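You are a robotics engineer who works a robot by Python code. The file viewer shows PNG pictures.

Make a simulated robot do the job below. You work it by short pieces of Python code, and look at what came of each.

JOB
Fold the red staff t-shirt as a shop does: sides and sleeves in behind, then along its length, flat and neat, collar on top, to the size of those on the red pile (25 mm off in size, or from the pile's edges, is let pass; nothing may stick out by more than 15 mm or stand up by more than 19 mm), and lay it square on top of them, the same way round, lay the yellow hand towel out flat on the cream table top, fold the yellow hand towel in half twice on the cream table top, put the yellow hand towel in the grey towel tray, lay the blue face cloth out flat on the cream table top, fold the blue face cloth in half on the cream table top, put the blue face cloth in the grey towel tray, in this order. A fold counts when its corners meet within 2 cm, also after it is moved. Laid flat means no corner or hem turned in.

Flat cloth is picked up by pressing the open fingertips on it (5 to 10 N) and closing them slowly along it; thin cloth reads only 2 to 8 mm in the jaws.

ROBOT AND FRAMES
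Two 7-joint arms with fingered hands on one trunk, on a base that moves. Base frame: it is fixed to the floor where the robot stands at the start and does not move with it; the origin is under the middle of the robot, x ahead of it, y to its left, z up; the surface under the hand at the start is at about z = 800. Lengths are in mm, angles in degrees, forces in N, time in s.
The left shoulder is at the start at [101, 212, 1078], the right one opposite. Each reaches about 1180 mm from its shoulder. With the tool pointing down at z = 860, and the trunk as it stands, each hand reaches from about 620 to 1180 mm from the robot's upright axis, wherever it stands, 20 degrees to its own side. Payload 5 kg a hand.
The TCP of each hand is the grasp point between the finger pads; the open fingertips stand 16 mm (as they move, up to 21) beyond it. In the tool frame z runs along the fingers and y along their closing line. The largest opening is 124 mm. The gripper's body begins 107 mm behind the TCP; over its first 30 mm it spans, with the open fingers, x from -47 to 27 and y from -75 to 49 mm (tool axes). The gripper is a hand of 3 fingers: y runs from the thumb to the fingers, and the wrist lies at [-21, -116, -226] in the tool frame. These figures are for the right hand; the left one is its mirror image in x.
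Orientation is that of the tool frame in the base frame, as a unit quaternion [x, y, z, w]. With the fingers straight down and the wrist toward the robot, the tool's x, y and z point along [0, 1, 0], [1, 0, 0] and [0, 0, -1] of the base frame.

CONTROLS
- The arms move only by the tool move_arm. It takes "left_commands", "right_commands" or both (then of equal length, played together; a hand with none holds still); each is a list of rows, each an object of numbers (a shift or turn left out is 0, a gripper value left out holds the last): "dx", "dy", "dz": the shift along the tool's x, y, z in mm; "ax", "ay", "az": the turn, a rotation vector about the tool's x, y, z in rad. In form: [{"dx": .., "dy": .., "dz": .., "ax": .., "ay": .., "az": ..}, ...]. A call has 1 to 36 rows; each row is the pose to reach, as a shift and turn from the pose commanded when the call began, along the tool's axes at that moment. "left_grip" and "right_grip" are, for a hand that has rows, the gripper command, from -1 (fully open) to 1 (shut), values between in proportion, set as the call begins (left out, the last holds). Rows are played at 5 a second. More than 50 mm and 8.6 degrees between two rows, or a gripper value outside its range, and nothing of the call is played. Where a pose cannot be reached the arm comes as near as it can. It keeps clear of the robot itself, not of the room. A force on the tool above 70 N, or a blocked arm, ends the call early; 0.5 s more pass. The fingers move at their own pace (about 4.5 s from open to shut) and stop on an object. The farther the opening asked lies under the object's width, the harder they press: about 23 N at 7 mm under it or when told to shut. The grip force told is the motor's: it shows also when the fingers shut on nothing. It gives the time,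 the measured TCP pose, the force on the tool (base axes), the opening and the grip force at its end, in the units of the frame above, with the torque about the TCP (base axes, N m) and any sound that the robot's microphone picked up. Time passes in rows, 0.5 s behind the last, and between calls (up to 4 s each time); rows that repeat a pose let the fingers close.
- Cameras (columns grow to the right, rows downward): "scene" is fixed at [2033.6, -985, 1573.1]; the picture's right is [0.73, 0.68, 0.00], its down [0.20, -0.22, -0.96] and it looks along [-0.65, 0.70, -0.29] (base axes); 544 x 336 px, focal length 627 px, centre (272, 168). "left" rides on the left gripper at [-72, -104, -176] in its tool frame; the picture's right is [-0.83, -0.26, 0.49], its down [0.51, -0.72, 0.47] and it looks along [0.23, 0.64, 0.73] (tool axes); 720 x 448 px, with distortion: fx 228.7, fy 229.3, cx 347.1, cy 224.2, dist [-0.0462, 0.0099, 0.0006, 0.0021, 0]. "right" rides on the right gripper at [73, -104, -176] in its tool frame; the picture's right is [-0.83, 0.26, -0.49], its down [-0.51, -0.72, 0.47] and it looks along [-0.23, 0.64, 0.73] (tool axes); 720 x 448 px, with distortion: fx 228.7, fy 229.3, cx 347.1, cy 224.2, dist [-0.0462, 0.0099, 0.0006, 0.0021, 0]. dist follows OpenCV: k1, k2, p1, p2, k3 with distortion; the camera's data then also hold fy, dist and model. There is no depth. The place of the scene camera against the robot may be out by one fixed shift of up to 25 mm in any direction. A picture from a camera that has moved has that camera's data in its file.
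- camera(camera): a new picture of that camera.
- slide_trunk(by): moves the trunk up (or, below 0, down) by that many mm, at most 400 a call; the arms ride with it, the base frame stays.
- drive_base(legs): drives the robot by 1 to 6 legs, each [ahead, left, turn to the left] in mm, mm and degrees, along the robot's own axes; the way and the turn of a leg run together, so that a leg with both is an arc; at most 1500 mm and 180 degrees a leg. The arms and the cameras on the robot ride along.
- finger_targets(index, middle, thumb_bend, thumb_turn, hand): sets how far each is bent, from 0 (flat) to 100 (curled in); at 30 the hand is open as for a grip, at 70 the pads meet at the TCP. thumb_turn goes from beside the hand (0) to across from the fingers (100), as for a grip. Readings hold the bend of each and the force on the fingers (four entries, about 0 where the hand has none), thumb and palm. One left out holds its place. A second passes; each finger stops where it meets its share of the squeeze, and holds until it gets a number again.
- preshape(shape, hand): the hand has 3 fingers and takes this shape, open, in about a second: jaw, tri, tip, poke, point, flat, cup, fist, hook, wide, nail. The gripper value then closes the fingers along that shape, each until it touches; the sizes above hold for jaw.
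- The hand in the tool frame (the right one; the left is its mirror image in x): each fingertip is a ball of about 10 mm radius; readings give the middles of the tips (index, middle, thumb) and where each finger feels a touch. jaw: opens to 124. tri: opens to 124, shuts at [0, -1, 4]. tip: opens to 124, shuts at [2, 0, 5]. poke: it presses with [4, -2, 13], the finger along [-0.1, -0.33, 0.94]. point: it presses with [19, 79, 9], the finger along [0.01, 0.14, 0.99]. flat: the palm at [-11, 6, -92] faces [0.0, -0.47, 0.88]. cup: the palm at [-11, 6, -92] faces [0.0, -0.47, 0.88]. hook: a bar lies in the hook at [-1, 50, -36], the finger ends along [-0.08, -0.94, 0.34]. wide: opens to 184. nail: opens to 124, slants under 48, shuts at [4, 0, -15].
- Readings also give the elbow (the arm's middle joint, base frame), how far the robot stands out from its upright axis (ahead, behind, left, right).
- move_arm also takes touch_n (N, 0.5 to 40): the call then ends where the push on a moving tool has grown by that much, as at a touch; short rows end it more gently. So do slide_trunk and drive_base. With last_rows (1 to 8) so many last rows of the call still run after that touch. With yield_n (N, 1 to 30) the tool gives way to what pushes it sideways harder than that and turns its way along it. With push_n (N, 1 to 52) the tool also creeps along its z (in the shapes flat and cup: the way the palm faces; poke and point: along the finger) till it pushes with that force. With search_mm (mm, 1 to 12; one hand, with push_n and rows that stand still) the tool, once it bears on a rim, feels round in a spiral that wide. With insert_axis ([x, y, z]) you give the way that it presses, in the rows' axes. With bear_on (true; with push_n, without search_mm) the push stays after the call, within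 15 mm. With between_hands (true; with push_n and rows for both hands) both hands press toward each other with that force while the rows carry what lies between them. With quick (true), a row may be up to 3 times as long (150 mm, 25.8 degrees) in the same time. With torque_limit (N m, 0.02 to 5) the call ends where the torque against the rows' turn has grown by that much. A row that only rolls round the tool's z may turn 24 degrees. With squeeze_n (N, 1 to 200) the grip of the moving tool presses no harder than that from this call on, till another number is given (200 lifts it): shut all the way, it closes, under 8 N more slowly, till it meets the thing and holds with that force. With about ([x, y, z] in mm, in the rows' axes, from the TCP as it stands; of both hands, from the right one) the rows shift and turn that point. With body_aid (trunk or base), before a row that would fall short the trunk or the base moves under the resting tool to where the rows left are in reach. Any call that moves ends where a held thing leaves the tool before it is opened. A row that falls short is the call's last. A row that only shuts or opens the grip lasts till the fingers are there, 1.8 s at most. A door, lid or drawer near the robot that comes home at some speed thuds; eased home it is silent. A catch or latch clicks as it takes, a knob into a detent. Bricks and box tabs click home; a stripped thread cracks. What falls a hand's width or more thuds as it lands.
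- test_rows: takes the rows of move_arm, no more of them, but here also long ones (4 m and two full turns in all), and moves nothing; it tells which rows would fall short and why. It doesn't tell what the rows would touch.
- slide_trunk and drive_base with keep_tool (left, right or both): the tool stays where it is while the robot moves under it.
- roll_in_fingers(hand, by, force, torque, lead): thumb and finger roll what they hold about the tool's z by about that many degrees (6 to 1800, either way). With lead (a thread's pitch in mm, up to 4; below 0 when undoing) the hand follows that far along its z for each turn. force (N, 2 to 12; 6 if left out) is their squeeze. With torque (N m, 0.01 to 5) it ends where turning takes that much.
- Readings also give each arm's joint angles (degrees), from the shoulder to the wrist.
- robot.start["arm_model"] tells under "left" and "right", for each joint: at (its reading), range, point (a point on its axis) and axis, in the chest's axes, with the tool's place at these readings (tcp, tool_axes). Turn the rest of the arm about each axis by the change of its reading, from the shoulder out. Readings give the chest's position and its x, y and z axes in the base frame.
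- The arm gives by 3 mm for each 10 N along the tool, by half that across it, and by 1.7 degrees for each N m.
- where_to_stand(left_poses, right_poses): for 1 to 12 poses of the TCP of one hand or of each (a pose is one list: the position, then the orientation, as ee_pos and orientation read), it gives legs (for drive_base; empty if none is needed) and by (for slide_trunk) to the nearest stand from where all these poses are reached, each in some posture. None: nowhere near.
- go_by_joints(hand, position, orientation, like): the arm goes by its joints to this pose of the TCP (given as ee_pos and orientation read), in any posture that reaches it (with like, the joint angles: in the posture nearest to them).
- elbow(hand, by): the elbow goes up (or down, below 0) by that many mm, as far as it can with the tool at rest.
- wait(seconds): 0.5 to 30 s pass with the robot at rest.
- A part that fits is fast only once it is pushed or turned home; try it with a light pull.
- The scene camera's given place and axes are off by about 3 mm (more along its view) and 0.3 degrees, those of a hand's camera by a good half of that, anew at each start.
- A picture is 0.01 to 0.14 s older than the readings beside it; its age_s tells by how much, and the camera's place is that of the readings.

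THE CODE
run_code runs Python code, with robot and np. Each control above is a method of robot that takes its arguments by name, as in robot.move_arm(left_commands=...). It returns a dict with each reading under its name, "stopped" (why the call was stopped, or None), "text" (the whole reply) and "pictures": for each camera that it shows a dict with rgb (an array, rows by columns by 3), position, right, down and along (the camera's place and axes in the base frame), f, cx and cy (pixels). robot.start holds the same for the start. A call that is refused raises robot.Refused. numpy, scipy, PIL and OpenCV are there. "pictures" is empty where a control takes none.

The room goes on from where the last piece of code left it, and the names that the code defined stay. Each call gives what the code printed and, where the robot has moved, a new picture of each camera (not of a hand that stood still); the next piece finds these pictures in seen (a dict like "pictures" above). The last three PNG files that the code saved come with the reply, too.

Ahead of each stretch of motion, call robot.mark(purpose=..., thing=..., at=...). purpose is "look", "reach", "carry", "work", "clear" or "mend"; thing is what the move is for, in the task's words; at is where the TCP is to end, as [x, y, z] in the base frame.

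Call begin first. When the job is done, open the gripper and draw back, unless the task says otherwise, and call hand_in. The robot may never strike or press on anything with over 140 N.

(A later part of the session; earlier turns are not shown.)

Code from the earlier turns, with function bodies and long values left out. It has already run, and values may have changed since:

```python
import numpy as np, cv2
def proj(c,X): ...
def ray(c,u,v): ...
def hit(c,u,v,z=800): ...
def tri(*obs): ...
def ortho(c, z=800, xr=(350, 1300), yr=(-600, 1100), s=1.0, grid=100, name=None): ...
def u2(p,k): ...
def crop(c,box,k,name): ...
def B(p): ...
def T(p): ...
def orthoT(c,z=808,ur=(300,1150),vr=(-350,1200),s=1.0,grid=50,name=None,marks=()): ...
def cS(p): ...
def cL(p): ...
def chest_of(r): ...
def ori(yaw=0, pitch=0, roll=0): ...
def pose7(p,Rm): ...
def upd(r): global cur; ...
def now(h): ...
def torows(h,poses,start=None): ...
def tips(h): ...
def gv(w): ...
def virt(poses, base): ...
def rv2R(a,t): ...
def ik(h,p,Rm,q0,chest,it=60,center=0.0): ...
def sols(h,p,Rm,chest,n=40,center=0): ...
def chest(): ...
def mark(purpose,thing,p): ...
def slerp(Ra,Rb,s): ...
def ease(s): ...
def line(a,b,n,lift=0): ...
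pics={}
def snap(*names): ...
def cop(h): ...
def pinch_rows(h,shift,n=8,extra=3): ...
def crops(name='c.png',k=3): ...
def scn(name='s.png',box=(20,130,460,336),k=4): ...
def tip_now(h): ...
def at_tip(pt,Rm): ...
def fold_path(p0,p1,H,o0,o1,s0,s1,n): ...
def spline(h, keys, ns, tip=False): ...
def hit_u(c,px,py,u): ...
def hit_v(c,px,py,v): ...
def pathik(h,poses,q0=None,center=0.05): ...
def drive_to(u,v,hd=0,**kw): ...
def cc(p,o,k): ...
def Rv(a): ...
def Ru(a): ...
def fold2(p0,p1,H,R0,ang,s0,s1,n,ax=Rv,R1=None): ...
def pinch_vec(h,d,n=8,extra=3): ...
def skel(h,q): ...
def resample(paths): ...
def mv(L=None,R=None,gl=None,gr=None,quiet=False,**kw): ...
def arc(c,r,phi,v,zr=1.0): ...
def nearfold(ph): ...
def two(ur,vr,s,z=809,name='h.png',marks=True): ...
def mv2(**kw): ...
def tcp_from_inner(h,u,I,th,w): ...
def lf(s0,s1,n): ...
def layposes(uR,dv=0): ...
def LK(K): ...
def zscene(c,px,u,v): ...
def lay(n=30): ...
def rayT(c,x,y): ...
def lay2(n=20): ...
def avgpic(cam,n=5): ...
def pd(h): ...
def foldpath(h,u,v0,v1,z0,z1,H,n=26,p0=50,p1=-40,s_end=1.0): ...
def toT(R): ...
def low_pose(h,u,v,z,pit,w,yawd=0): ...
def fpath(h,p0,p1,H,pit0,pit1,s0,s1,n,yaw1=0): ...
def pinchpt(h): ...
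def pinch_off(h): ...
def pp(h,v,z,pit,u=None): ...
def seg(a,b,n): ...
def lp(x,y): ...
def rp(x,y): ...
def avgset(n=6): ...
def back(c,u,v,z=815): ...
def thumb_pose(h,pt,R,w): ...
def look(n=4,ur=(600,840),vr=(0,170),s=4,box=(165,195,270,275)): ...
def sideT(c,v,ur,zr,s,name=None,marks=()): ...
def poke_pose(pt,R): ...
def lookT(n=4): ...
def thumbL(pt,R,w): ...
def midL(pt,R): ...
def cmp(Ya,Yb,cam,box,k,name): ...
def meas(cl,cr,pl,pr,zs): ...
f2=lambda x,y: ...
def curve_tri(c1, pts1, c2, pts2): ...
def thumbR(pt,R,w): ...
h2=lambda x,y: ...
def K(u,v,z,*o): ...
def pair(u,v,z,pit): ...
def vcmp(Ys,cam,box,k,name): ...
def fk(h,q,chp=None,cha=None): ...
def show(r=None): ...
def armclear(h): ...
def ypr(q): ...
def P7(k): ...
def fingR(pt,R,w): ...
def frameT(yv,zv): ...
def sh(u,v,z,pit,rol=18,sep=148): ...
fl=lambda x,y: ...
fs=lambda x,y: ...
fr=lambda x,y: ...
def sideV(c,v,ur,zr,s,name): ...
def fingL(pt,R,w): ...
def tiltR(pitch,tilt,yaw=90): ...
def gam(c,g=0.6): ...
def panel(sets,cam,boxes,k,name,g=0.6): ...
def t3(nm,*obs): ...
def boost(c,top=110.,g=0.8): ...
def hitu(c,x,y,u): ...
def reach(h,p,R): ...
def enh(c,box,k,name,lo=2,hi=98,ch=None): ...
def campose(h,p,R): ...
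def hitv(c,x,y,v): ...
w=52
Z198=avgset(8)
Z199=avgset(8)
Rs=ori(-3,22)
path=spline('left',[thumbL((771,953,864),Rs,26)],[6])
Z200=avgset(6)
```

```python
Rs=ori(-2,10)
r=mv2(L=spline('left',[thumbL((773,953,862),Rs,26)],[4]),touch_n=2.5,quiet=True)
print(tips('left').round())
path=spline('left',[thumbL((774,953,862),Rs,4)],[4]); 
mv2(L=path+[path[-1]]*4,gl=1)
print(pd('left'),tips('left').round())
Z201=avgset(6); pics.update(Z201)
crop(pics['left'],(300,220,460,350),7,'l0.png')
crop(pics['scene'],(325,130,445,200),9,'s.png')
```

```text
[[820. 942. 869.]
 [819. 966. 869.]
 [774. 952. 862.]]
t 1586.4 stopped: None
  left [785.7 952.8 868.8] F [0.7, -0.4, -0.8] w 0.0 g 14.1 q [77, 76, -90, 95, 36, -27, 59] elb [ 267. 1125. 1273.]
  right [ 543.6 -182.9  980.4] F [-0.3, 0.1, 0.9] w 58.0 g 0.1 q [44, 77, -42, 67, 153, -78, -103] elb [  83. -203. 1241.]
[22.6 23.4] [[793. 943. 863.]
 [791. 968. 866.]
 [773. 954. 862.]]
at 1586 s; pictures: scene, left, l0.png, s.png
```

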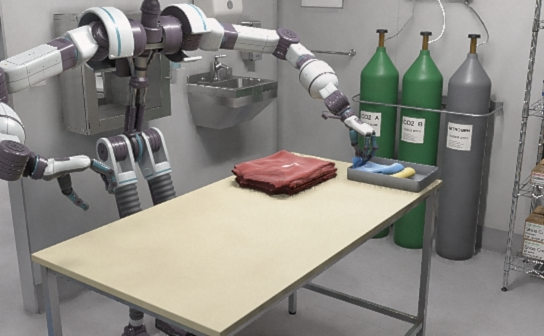

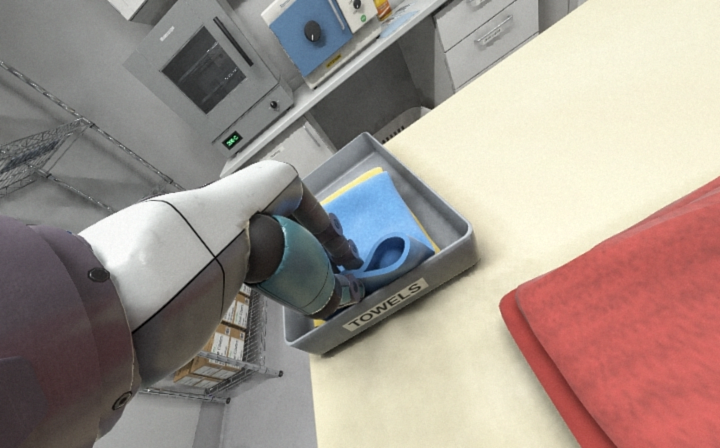

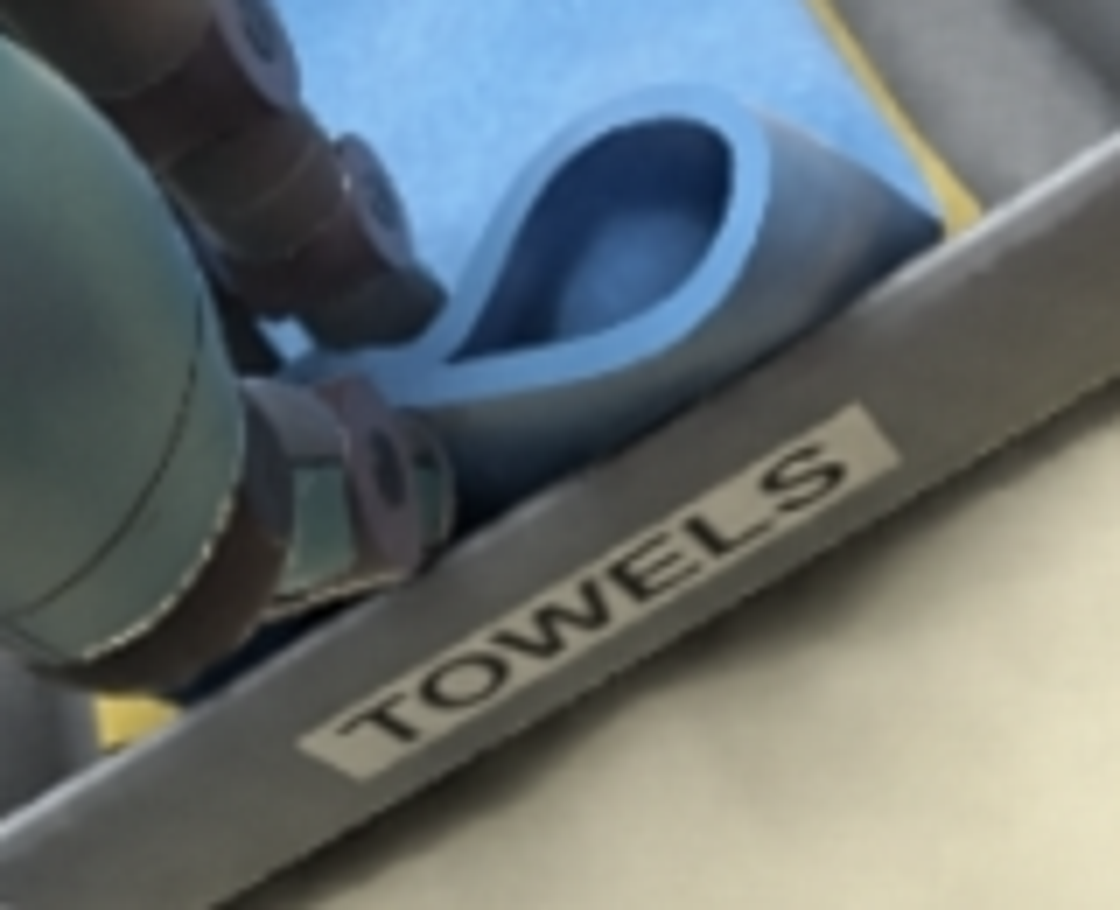

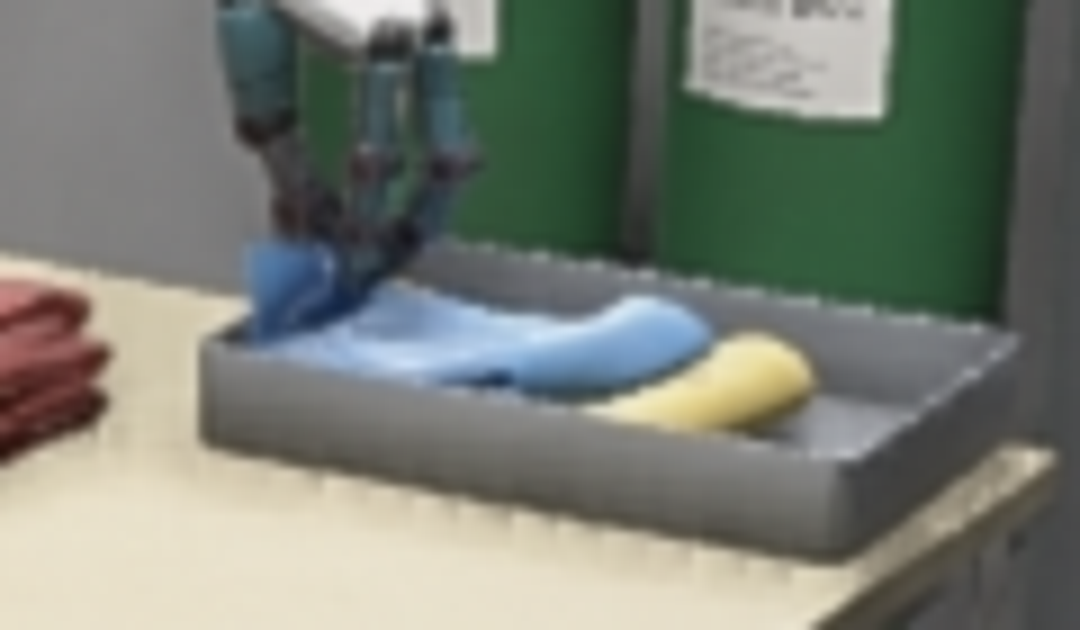

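```python
path=spline('left',[K(796,952,915,-1,10),K(830,950,978,0,12),K(880,948,1040,1,15),K(930,946,1090,2,18),K(1000,946,1108,2,22)],[3,4,4,4,4])
t=robot.test_rows(left_commands=torows('left',path))['text']; print(t[:300])
for u_ in (1030,1060,1080): print(u_,reach('left',*K(u_,946,1100,2,25))[0],reach('left',*K(u_,946,1060,2,25))[0])
if t.startswith('every'):
    mark('mend','blue face cloth',(1000,946,1108))
    mv2(L=path)
    print(pd('left'))
    Z202=avgset(10); Z202=avgset(8); pics.update(Z202)
    crop(pics['scene'],(380,85,460,190),9,'s.png')
    crop(pics['left'],(270,200,500,448),4,'l.png')
```

```text
every row is in reach
left fingertips at the last pose, as now bent (base frame): [[882.0, 1057.0, 1105.0], [877.0, 1080.0, 1107.0], [862.0, 1063.0, 1099.0]]
1030 True True
1060 True True
1080 True True
t 1590.8 stopped: None
  left [ 999.6  947.1 1109.2] F [0.7, -0.5, -1.4] w 0.0 g 13.5 q [96, 63, -85, 75, 54, -33, 40] elb [ 378. 1067. 1306.]
  right [ 543.6 -182.8  980.7] F [-0.5, 0.0, 0.7] w 58.0 g 0.0 q [44, 77, -42, 67, 153, -79, -103] elb [  83. -203. 1242.]
[22.6 24.2]
at 1593 s; pictures: scene, left, s.png, l.png
```

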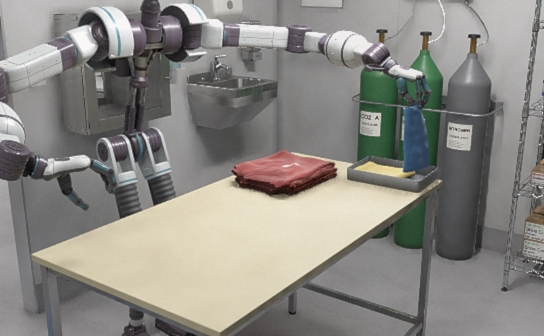

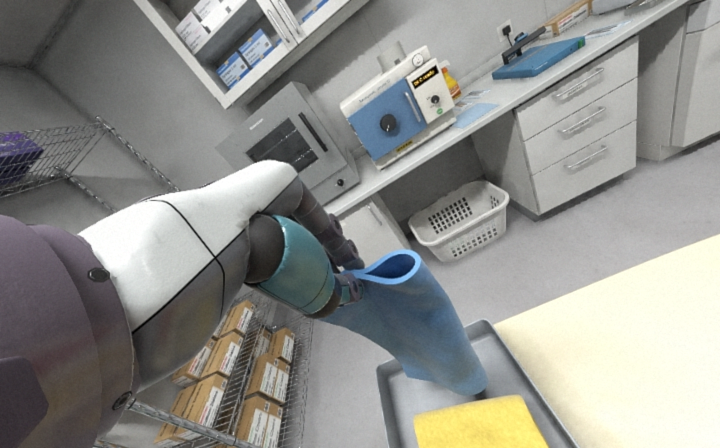

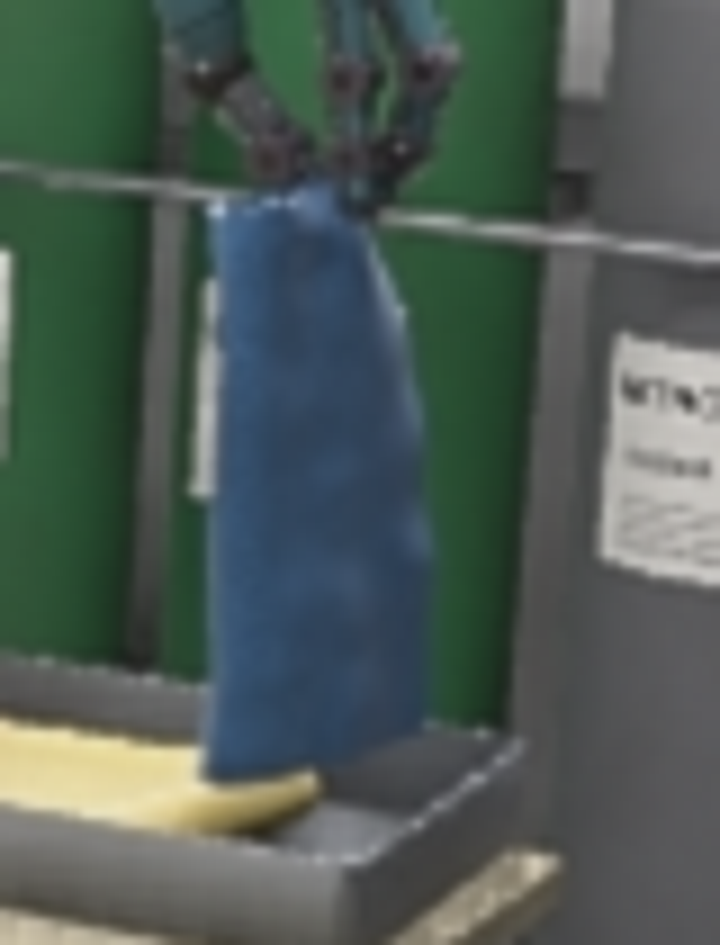

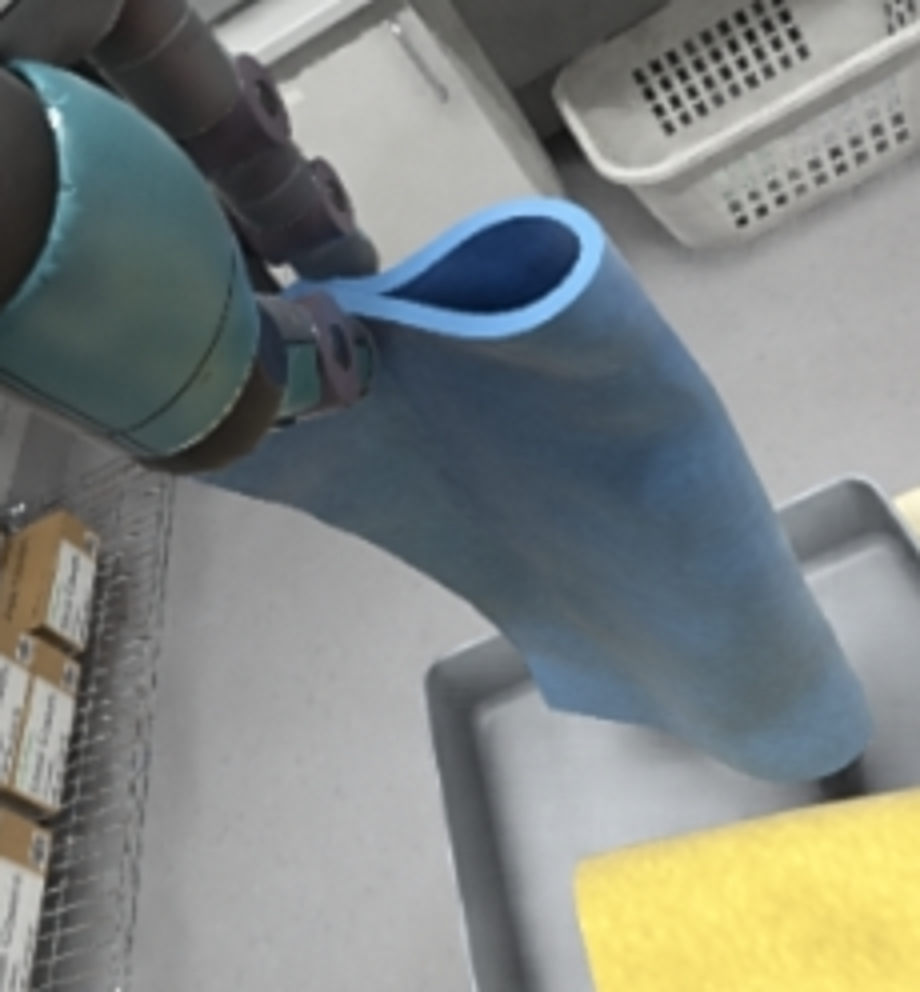

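```python
t3('hem',(pics['left'],407.5,377),(pics['scene'],427.2,166.7))
t3('fold',(pics['left'],482,391),(pics['scene'],404.5,171.3))
t3('Bfold',(pics['left'],418,258),(pics['scene'],403.7,107.8))
t3('Bhem',(pics['left'],322,320),(pics['scene'],424,119))
for z in(872,): print([T(hit(pics['left'],x,y_,z)).round().tolist() for x,y_ in[(407.5,377),(435,382),(462,394),(487,386)]])
orthoT(pics['left'],z=844,ur=(900,1100),vr=(820,1080),s=3,name='o.png',grid=20)
```

```text
hem [1021. 1001.  860.] [4.2 4.2]
fold [973. 905. 859.] [0.9 0.9]
Bfold [ 968.  881. 1111.] [3.9 3.9]
Bhem [1000. 1009. 1054.] [9.2 9.2]
[[1011.0, 994.0, 872.0], [993.0, 956.0, 872.0], [971.0, 927.0, 872.0], [971.0, 895.0, 872.0]]
at 1593 s; pictures: o.png
```

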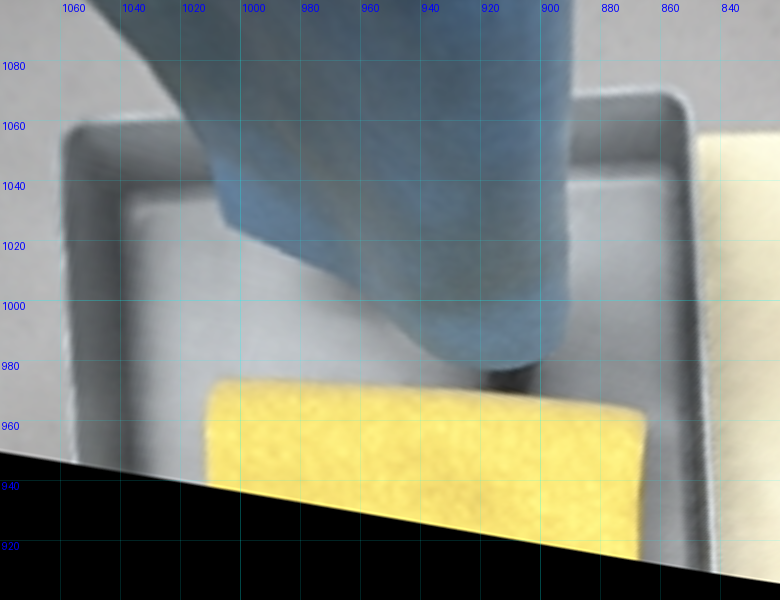

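```python
path=spline('left',[K(1050,942,1116,14,25),K(1092,940,1112,20,27)],[5,5])
rest=[K(1092,940,1074,20,27),K(1040,940,1068,20,27),K(985,940,1045,19,28),K(930,940,1005,18,29),K(880,940,958,16,31),K(835,942,912,15,33),K(803,944,875,14,35)]
t=robot.test_rows(left_commands=torows('left',path+rest))['text']; print(t[:400])
if t.startswith('every'):
    mark('carry','blue face cloth',(803,944,875))
    mv2(L=path)
    print(pd('left'))
    Z203=avgset(10); Z203=avgset(8); pics.update(Z203)
    crop(pics['scene'],(395,85,475,195),9,'s.png')
    crop(pics['left'],(270,200,520,448),4,'l.png')
```

```text
every row is in reach
left fingertips at the last pose, as now bent (base frame): [[689.0, 1032.0, 873.0], [679.0, 1054.0, 873.0], [670.0, 1034.0, 863.0]]
t 1595.3 stopped: None
  left [1092.6  939.9 1111. ] F [1.1, -0.5, -1.4] w 0.0 g 14.0 q [94, 49, -81, 60, 31, -42, 63] elb [ 460.  985. 1285.]
  right [ 543.5 -183.1  980.7] F [-0.6, 0.0, 0.7] w 58.0 g 0.2 q [44, 77, -42, 67, 153, -79, -103] elb [  83. -203. 1242.]
[21.9 23.4]
at 1596 s; pictures: scene, left, s.png, l.png
```

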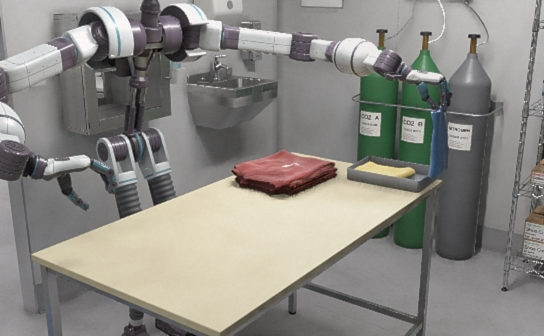

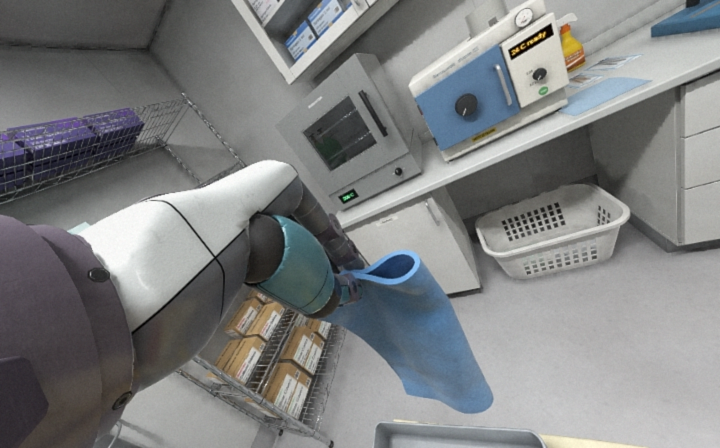

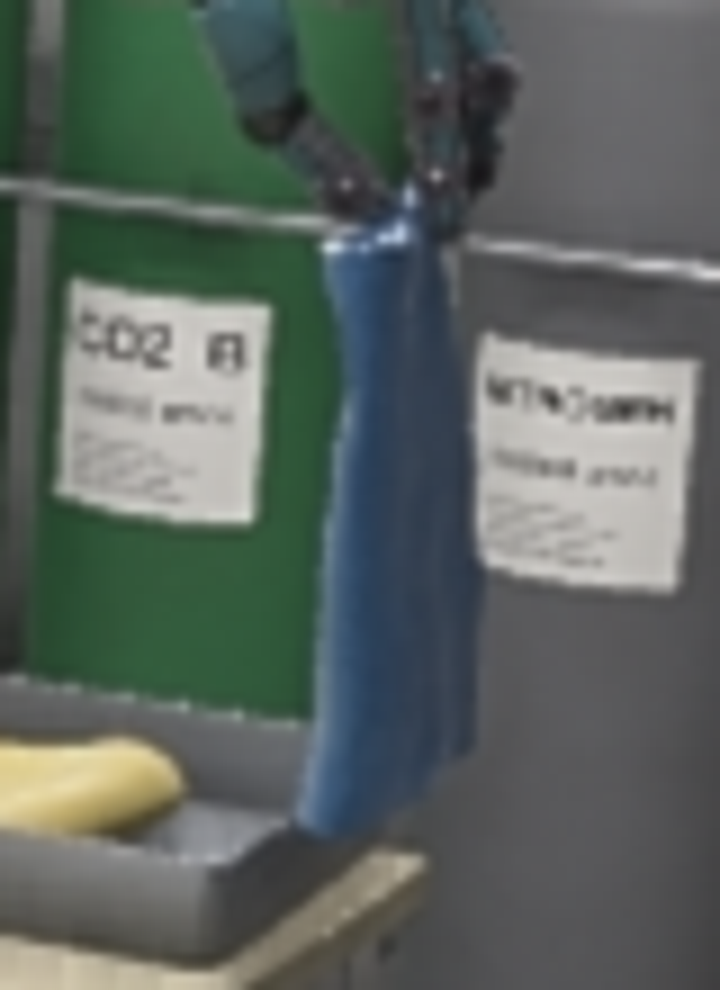

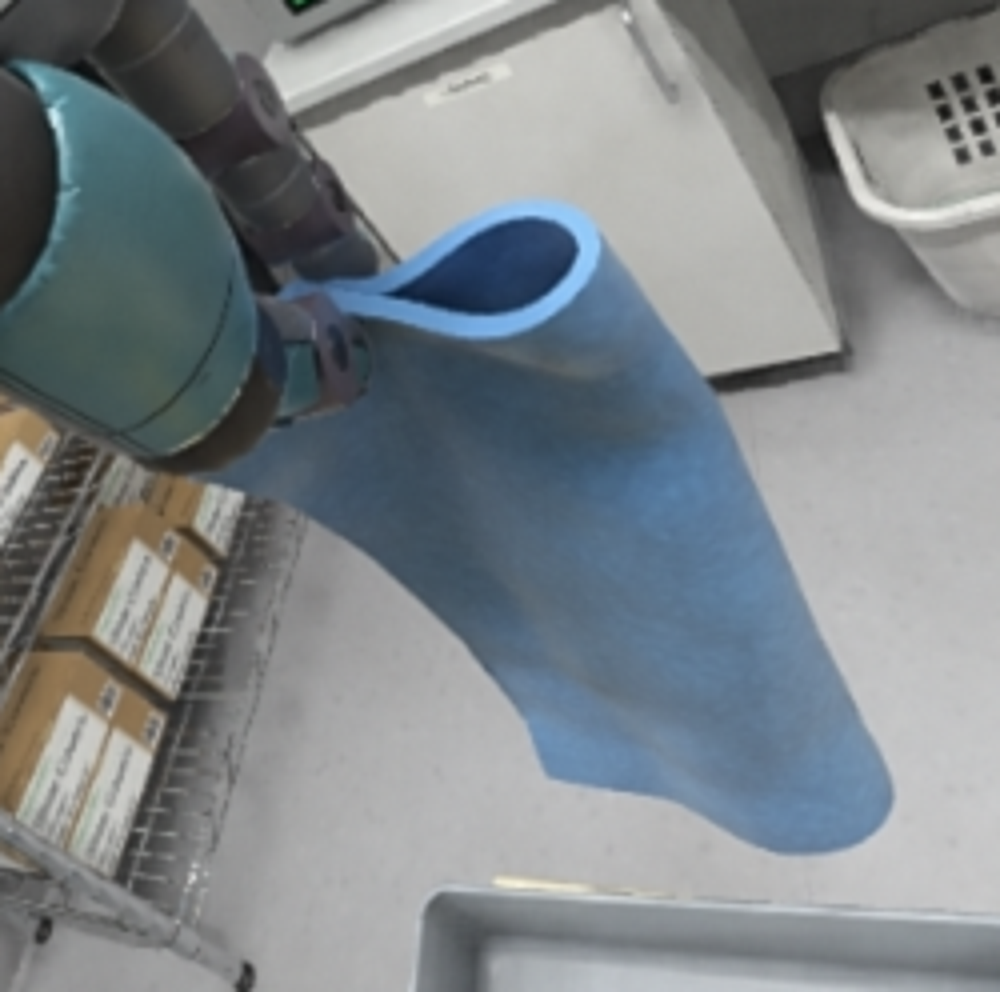

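```python
print([T(hit(pics['left'],x,y_,864)).round().tolist() for x,y_ in[(406.5,393.5),(440,400),(470,413),(493,399)]])
path=spline('left',rest[:-1],[3,4,4,4,4,4])
t=robot.test_rows(left_commands=torows('left',path))['text']; print(t[:200])
if t.startswith('every'):
    mv2(L=path)
    print(pd('left'),armclear('left'))
    Z204=avgset(8); pics.update(Z204)
    crop(pics['scene'],(335,125,455,200),9,'s.png')
    crop(pics['left'],(270,150,520,400),4,'l.png')
```

```text
[[1089.0, 1002.0, 864.0], [1084.0, 952.0, 864.0], [1072.0, 915.0, 864.0], [1088.0, 886.0, 864.0]]
every row is in reach
left fingertips at the last pose, as now bent (base frame): [[721.0, 1034.0, 910.0], [711.0, 1056.0, 910.0], [702.0, 1037.0, 901.0]]
t 1601.5 stopped: None
  left [835.2 942.1 912.2] F [1.4, -0.4, -1.1] w 0.0 g 13.7 q [69, 72, -84, 100, -12, -48, 107] elb [ 282. 1113. 1239.]
  right [ 543.6 -183.   980.8] F [-0.1, 0.3, 0.7] w 58.0 g 0.2 q [44, 77, -42, 68, 153, -78, -103] elb [  83. -203. 1242.]
[21.9 23.4] [([282.0, 1113.0], 1179), ([400.0, 1040.0], 1097), ([467.0, 998.0], 1057), ([524.0, 962.0], 1030), ([618.0, 904.0], 984)]
at 1602 s; pictures: scene, left, s.png, l.png
```

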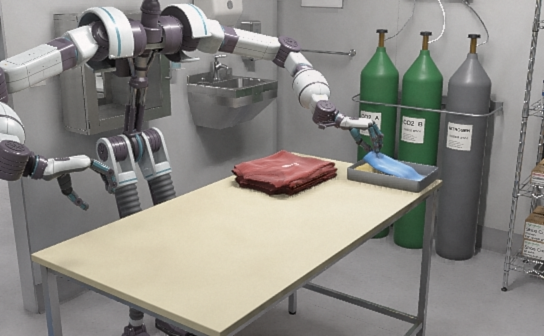

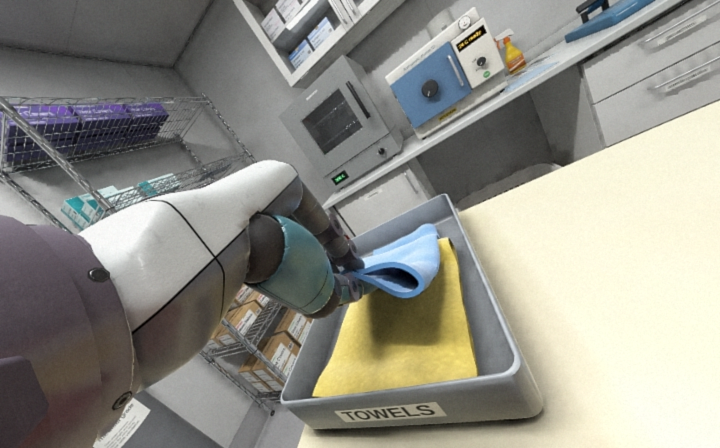

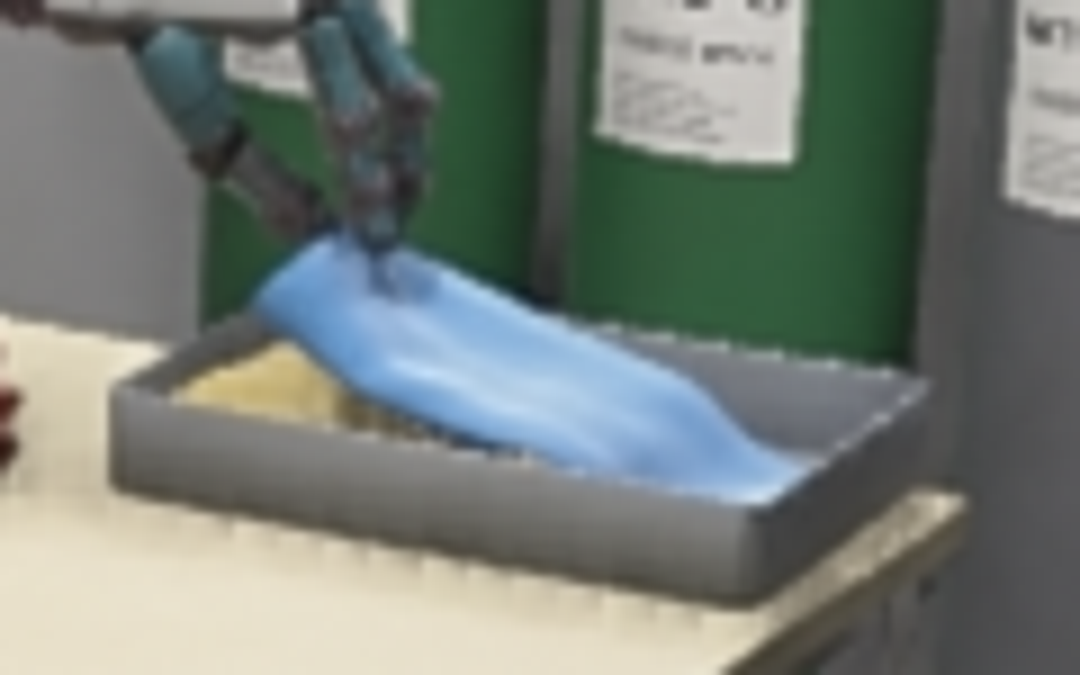

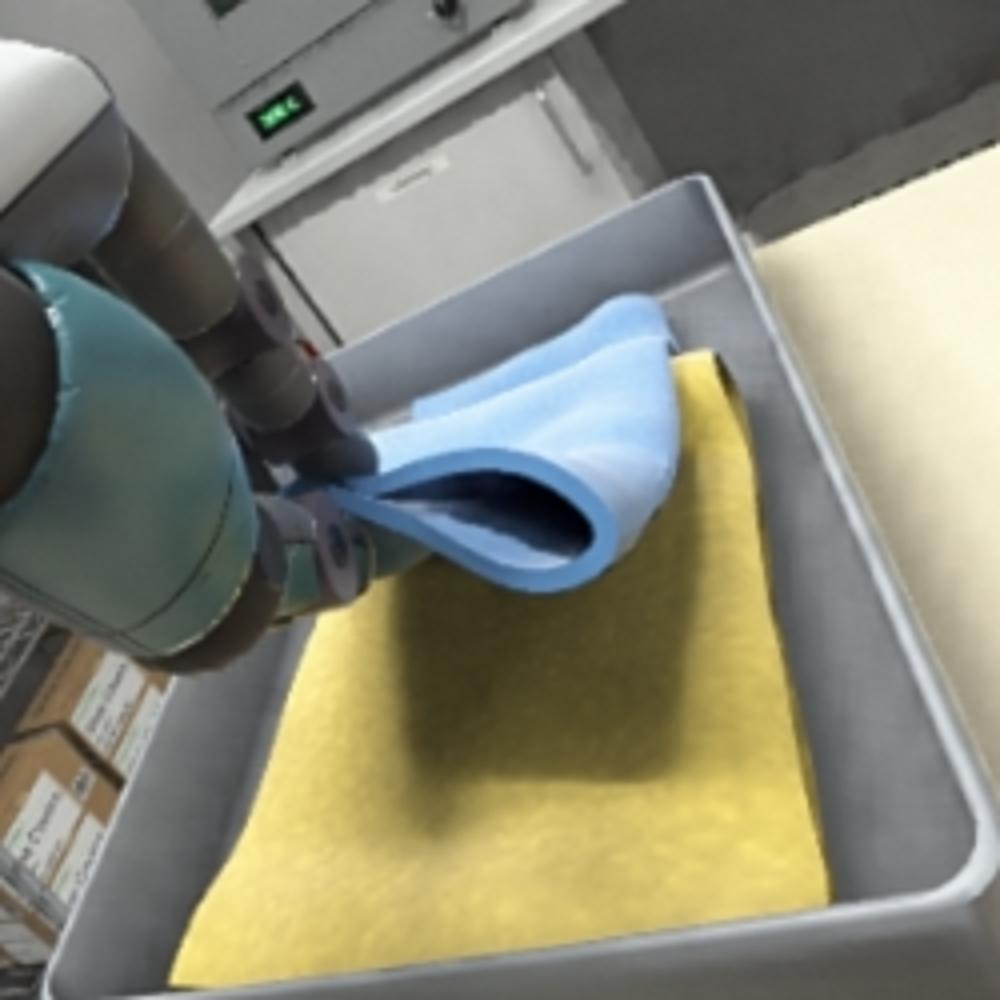

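```python
path=spline('left',[K(824,943,885,15,34),K(819,944,861,15,35)],[3,3])
t=robot.test_rows(left_commands=torows('left',path))['text']; print(t[:200])
if t.startswith('every'):
    mark('carry','blue face cloth',(819,944,861))
    mv2(L=path,touch_n=3)
    print(pd('left'),armclear('left'),tips('left').round())
    Z205=avgset(8); pics.update(Z205)
    crop(pics['scene'],(335,125,455,200),9,'s.png')
    crop(pics['left'],(270,150,520,400),4,'l.png')
```

```text
every row is in reach
left fingertips at the last pose, as now bent (base frame): [[706.0, 1034.0, 859.0], [695.0, 1056.0, 859.0], [686.0, 1037.0, 850.0]]
t 1604.3 stopped: None
  left [819.5 944.3 860.7] F [1.4, -0.4, -1.0] w 0.0 g 14.3 q [62, 70, -83, 97, -23, -50, 116] elb [ 280. 1107. 1213.]
  right [ 543.6 -182.9  980.7] F [-0.4, 0.2, 0.8] w 58.0 g 0.0 q [44, 77, -42, 68, 153, -78, -103] elb [  83. -203. 1242.]
[21.9 23.4] [([280.0, 1107.0], 1154), ([391.0, 1036.0], 1059), ([454.0, 996.0], 1012), ([508.0, 962.0], 979), ([597.0, 906.0], 922)] [[831. 938. 859.]
 [822. 961. 860.]
 [811. 943. 850.]]
at 1604 s; pictures: scene, left, s.png, l.png
```

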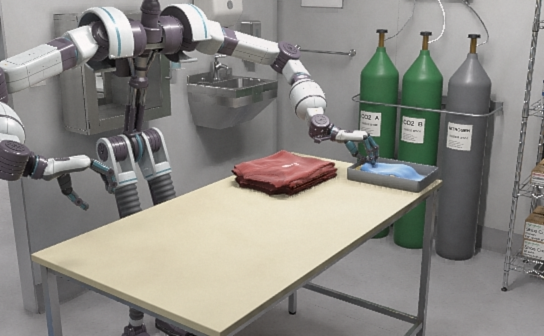

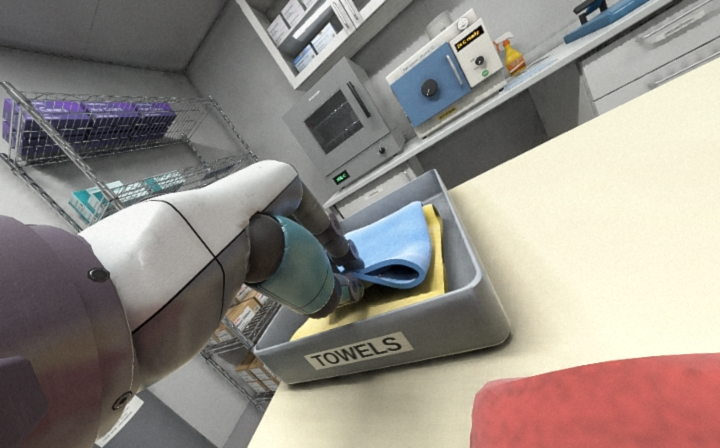

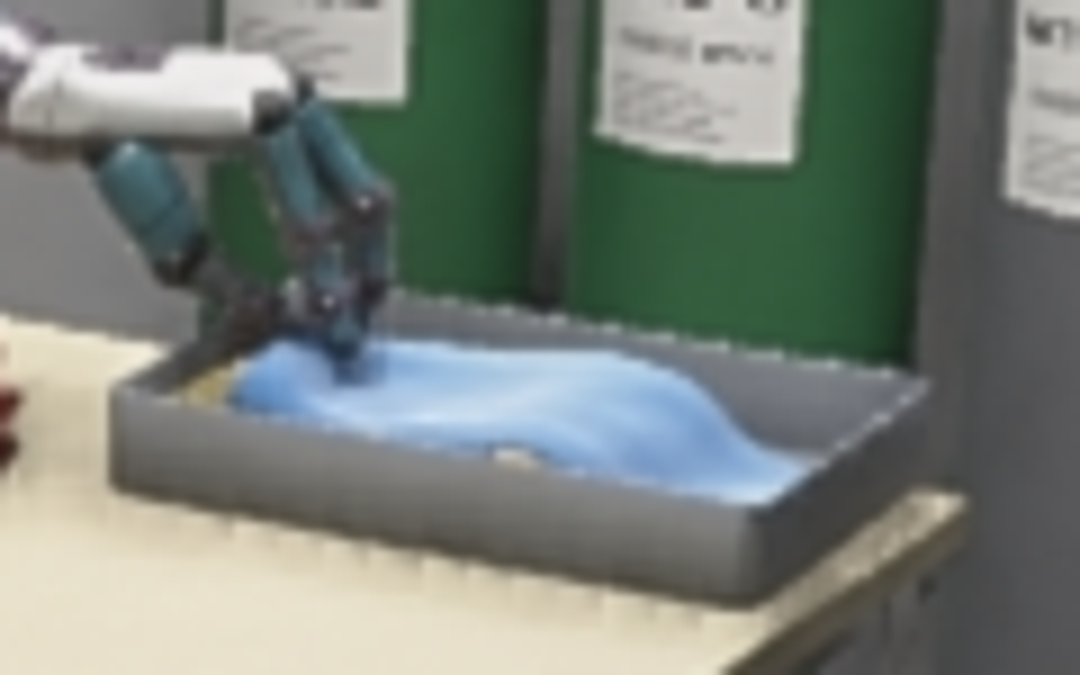

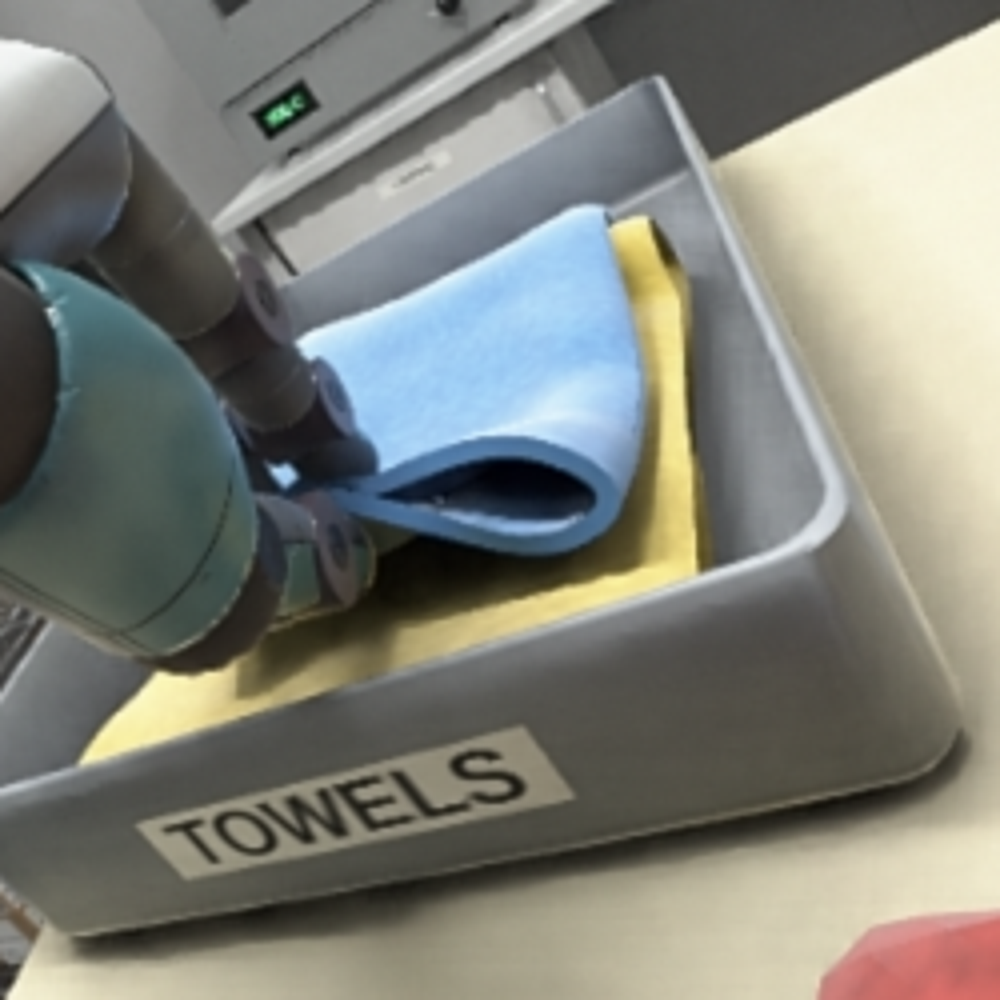

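```python
Rs=now('left')[1]; th=tips('left')[2]
mark('clear','blue face cloth',(790,940,915))
p1=spline('left',[thumbL(th,Rs,26)],[4])
mv2(L=p1+[p1[-1]],gl=gv(26),quiet=True)
path=spline('left',[thumbL(th+[-17,-4,4],ori(15,31),26),thumbL(th+[-30,-7,20],ori(14,27),26),thumbL(th+[-38,-5,55],ori(10,24),26)],[4,3,3])
mv2(L=path,touch_n=3)
Z206=avgset(8); pics.update(Z206)
crop(pics['scene'],(335,125,455,200),9,'s.png')
crop(pics['left'],(290,190,500,400),5,'l.png')
```

```text
t 1609.1 stopped: None
  left [792.8 941.1 920.2] F [0.8, -0.5, -1.0] w 26.6 g 0.0 q [71, 78, -84, 105, 2, -40, 95] elb [ 250. 1132. 1271.]
  right [ 543.4 -182.9  980.7] F [-0.3, 0.3, 0.7] w 58.0 g 0.1 q [44, 77, -42, 67, 153, -79, -103] elb [  83. -203. 1242.]
at 1609 s; pictures: scene, left, s.png, l.png
```

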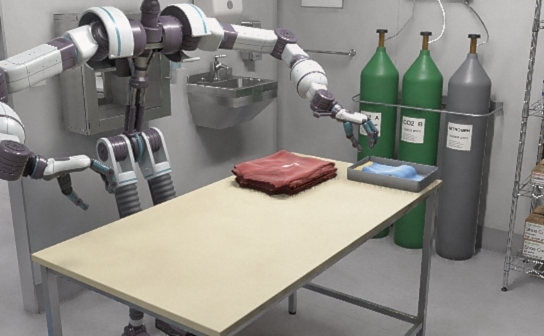

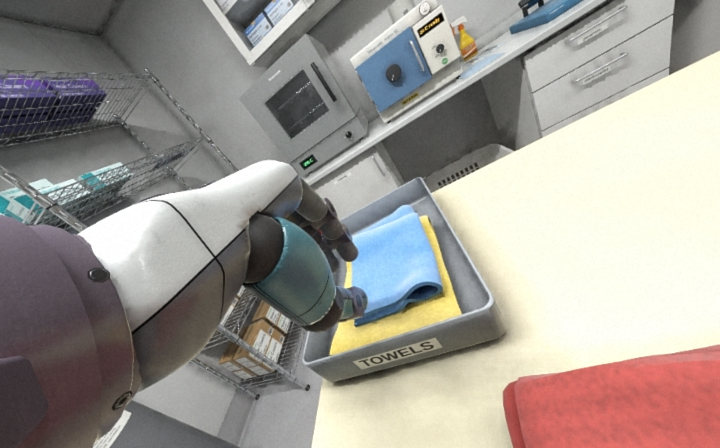

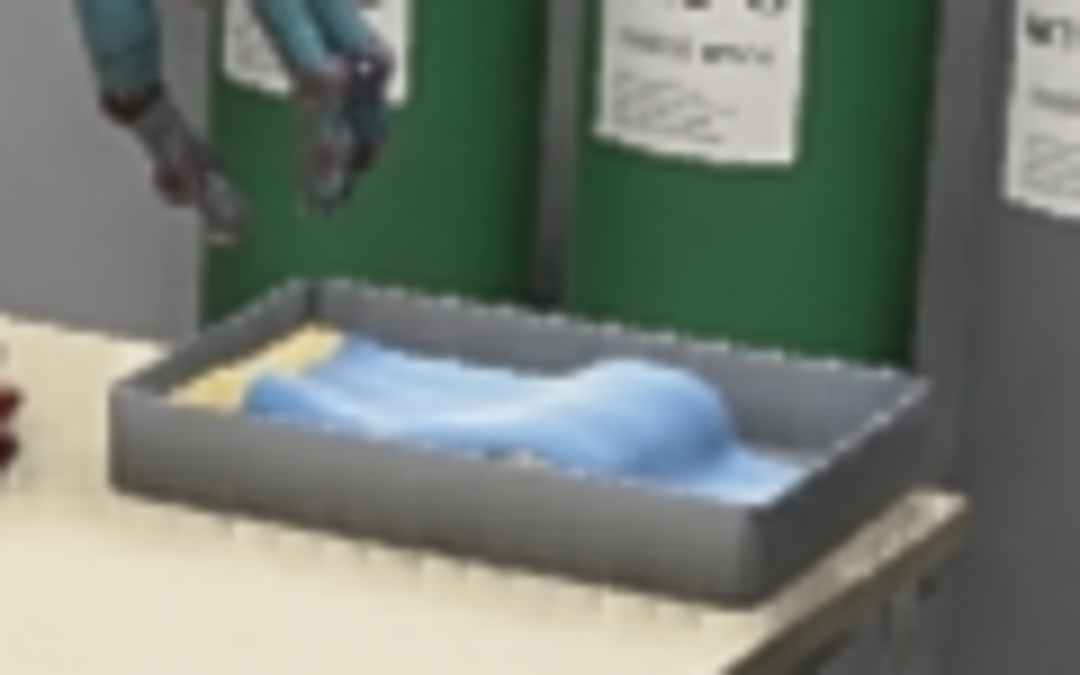

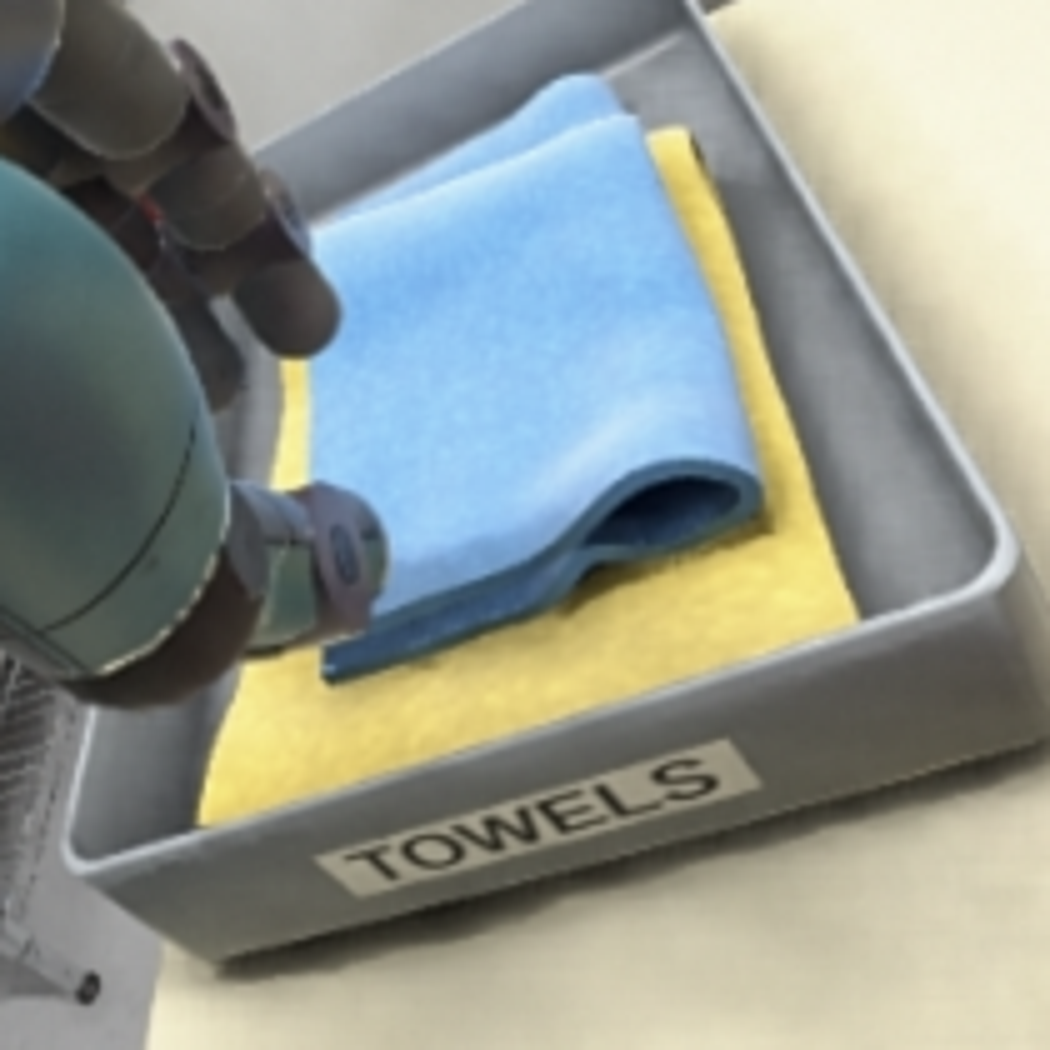

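```python
pts=[(800,1000,838),(775,1016,835),(1040,1000,812),(775,875,825)]
for k_ in [K(860,965,895,-40,18),K(846,985,900,-86,2),K(880,975,895,-70,12),K(990,975,900,-50,8),K(1000,975,900,-60,0),K(1020,975,900,-40,0)]:
    c=campose('left',*k_)
    print(k_[0],T(c['position']).round(),[proj(c,B(np.array(x,float))).round().tolist() for x in pts],reach('left',*k_)[0])
```

```text
[860. 965. 895.] [ 696. 1008. 1030.] [[406.0, 366.0], [426.0, 409.0], [298.0, 290.0], [497.0, 259.0]] True
[846. 985. 900.] [ 766. 1090. 1072.] [[418.0, 288.0], [449.0, 294.0], [265.0, 356.0], [403.0, 201.0]] True
[880. 975. 895.] [ 765. 1081. 1046.] [[458.0, 315.0], [497.0, 334.0], [283.0, 334.0], [465.0, 211.0]] True
[990. 975. 900.] [ 852. 1026. 1060.] [[658.0, 422.0], [792.0, 522.0], [346.0, 313.0], [674.0, 239.0]] False
[1000.  975.  900.] [ 885. 1029. 1076.] [[648.0, 347.0], [733.0, 392.0], [351.0, 313.0], [627.0, 195.0]] False
[1020.  975.  900.] [ 894.  987. 1076.] [[719.0, 523.0], [nan, 719.0], [361.0, 307.0], [793.0, 309.0]] False
at 1609 s; pictures: scene
```

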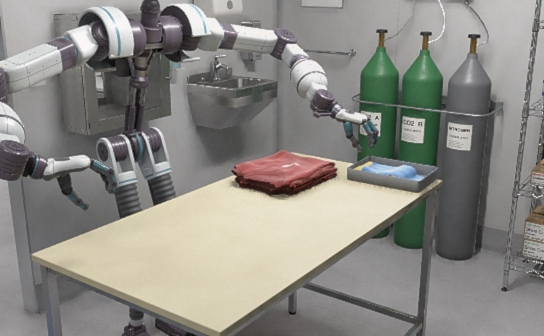

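```python
mark('look','blue face cloth',(846,985,900))
path=spline('left',[K(825,955,915,-18,24),K(850,965,898,-48,24)],[4,5])
t=robot.test_rows(left_commands=torows('left',path))['text']; print(t[:200])
if t.startswith('every'):
    mv2(L=path,touch_n=3)
    print(armclear('left'),tips('left').round())
    Z207=avgset(16); pics.update(Z207)
    q=proj(pics['left'],B(np.array([795,1003,838.]))); print(q)
    crop(pics['left'],(int(q[0])-55,int(q[1])-50,int(q[0])+55,int(q[1])+55),9,'l.png')
```

```text
every row is in reach
left fingertips at the last pose, as now bent (base frame): [[735.0, 1043.0, 902.0], [750.0, 1062.0, 901.0], [707.0, 1078.0, 884.0]]
t 1612.4 stopped: None
  left [849.5 964.9 897.8] F [0.3, -0.1, -1.4] w 26.6 g 0.0 q [95, 65, -116, 61, 6, 42, 72] elb [ 358. 1080. 1288.]
  right [ 543.5 -183.1  980.8] F [-0.4, 0.3, 0.7] w 58.0 g 0.0 q [44, 77, -42, 67, 153, -79, -103] elb [  83. -203. 1242.]
[([357.0, 1080.0], 1228), ([489.0, 1096.0], 1135), ([564.0, 1105.0], 1089), ([628.0, 1113.0], 1057), ([734.0, 1126.0], 1003)] [[859. 942. 903.]
 [876. 959. 902.]
 [836. 980. 885.]]
[408.41492825 365.0026123 ]
at 1612 s; pictures: scene, left, l.png
```

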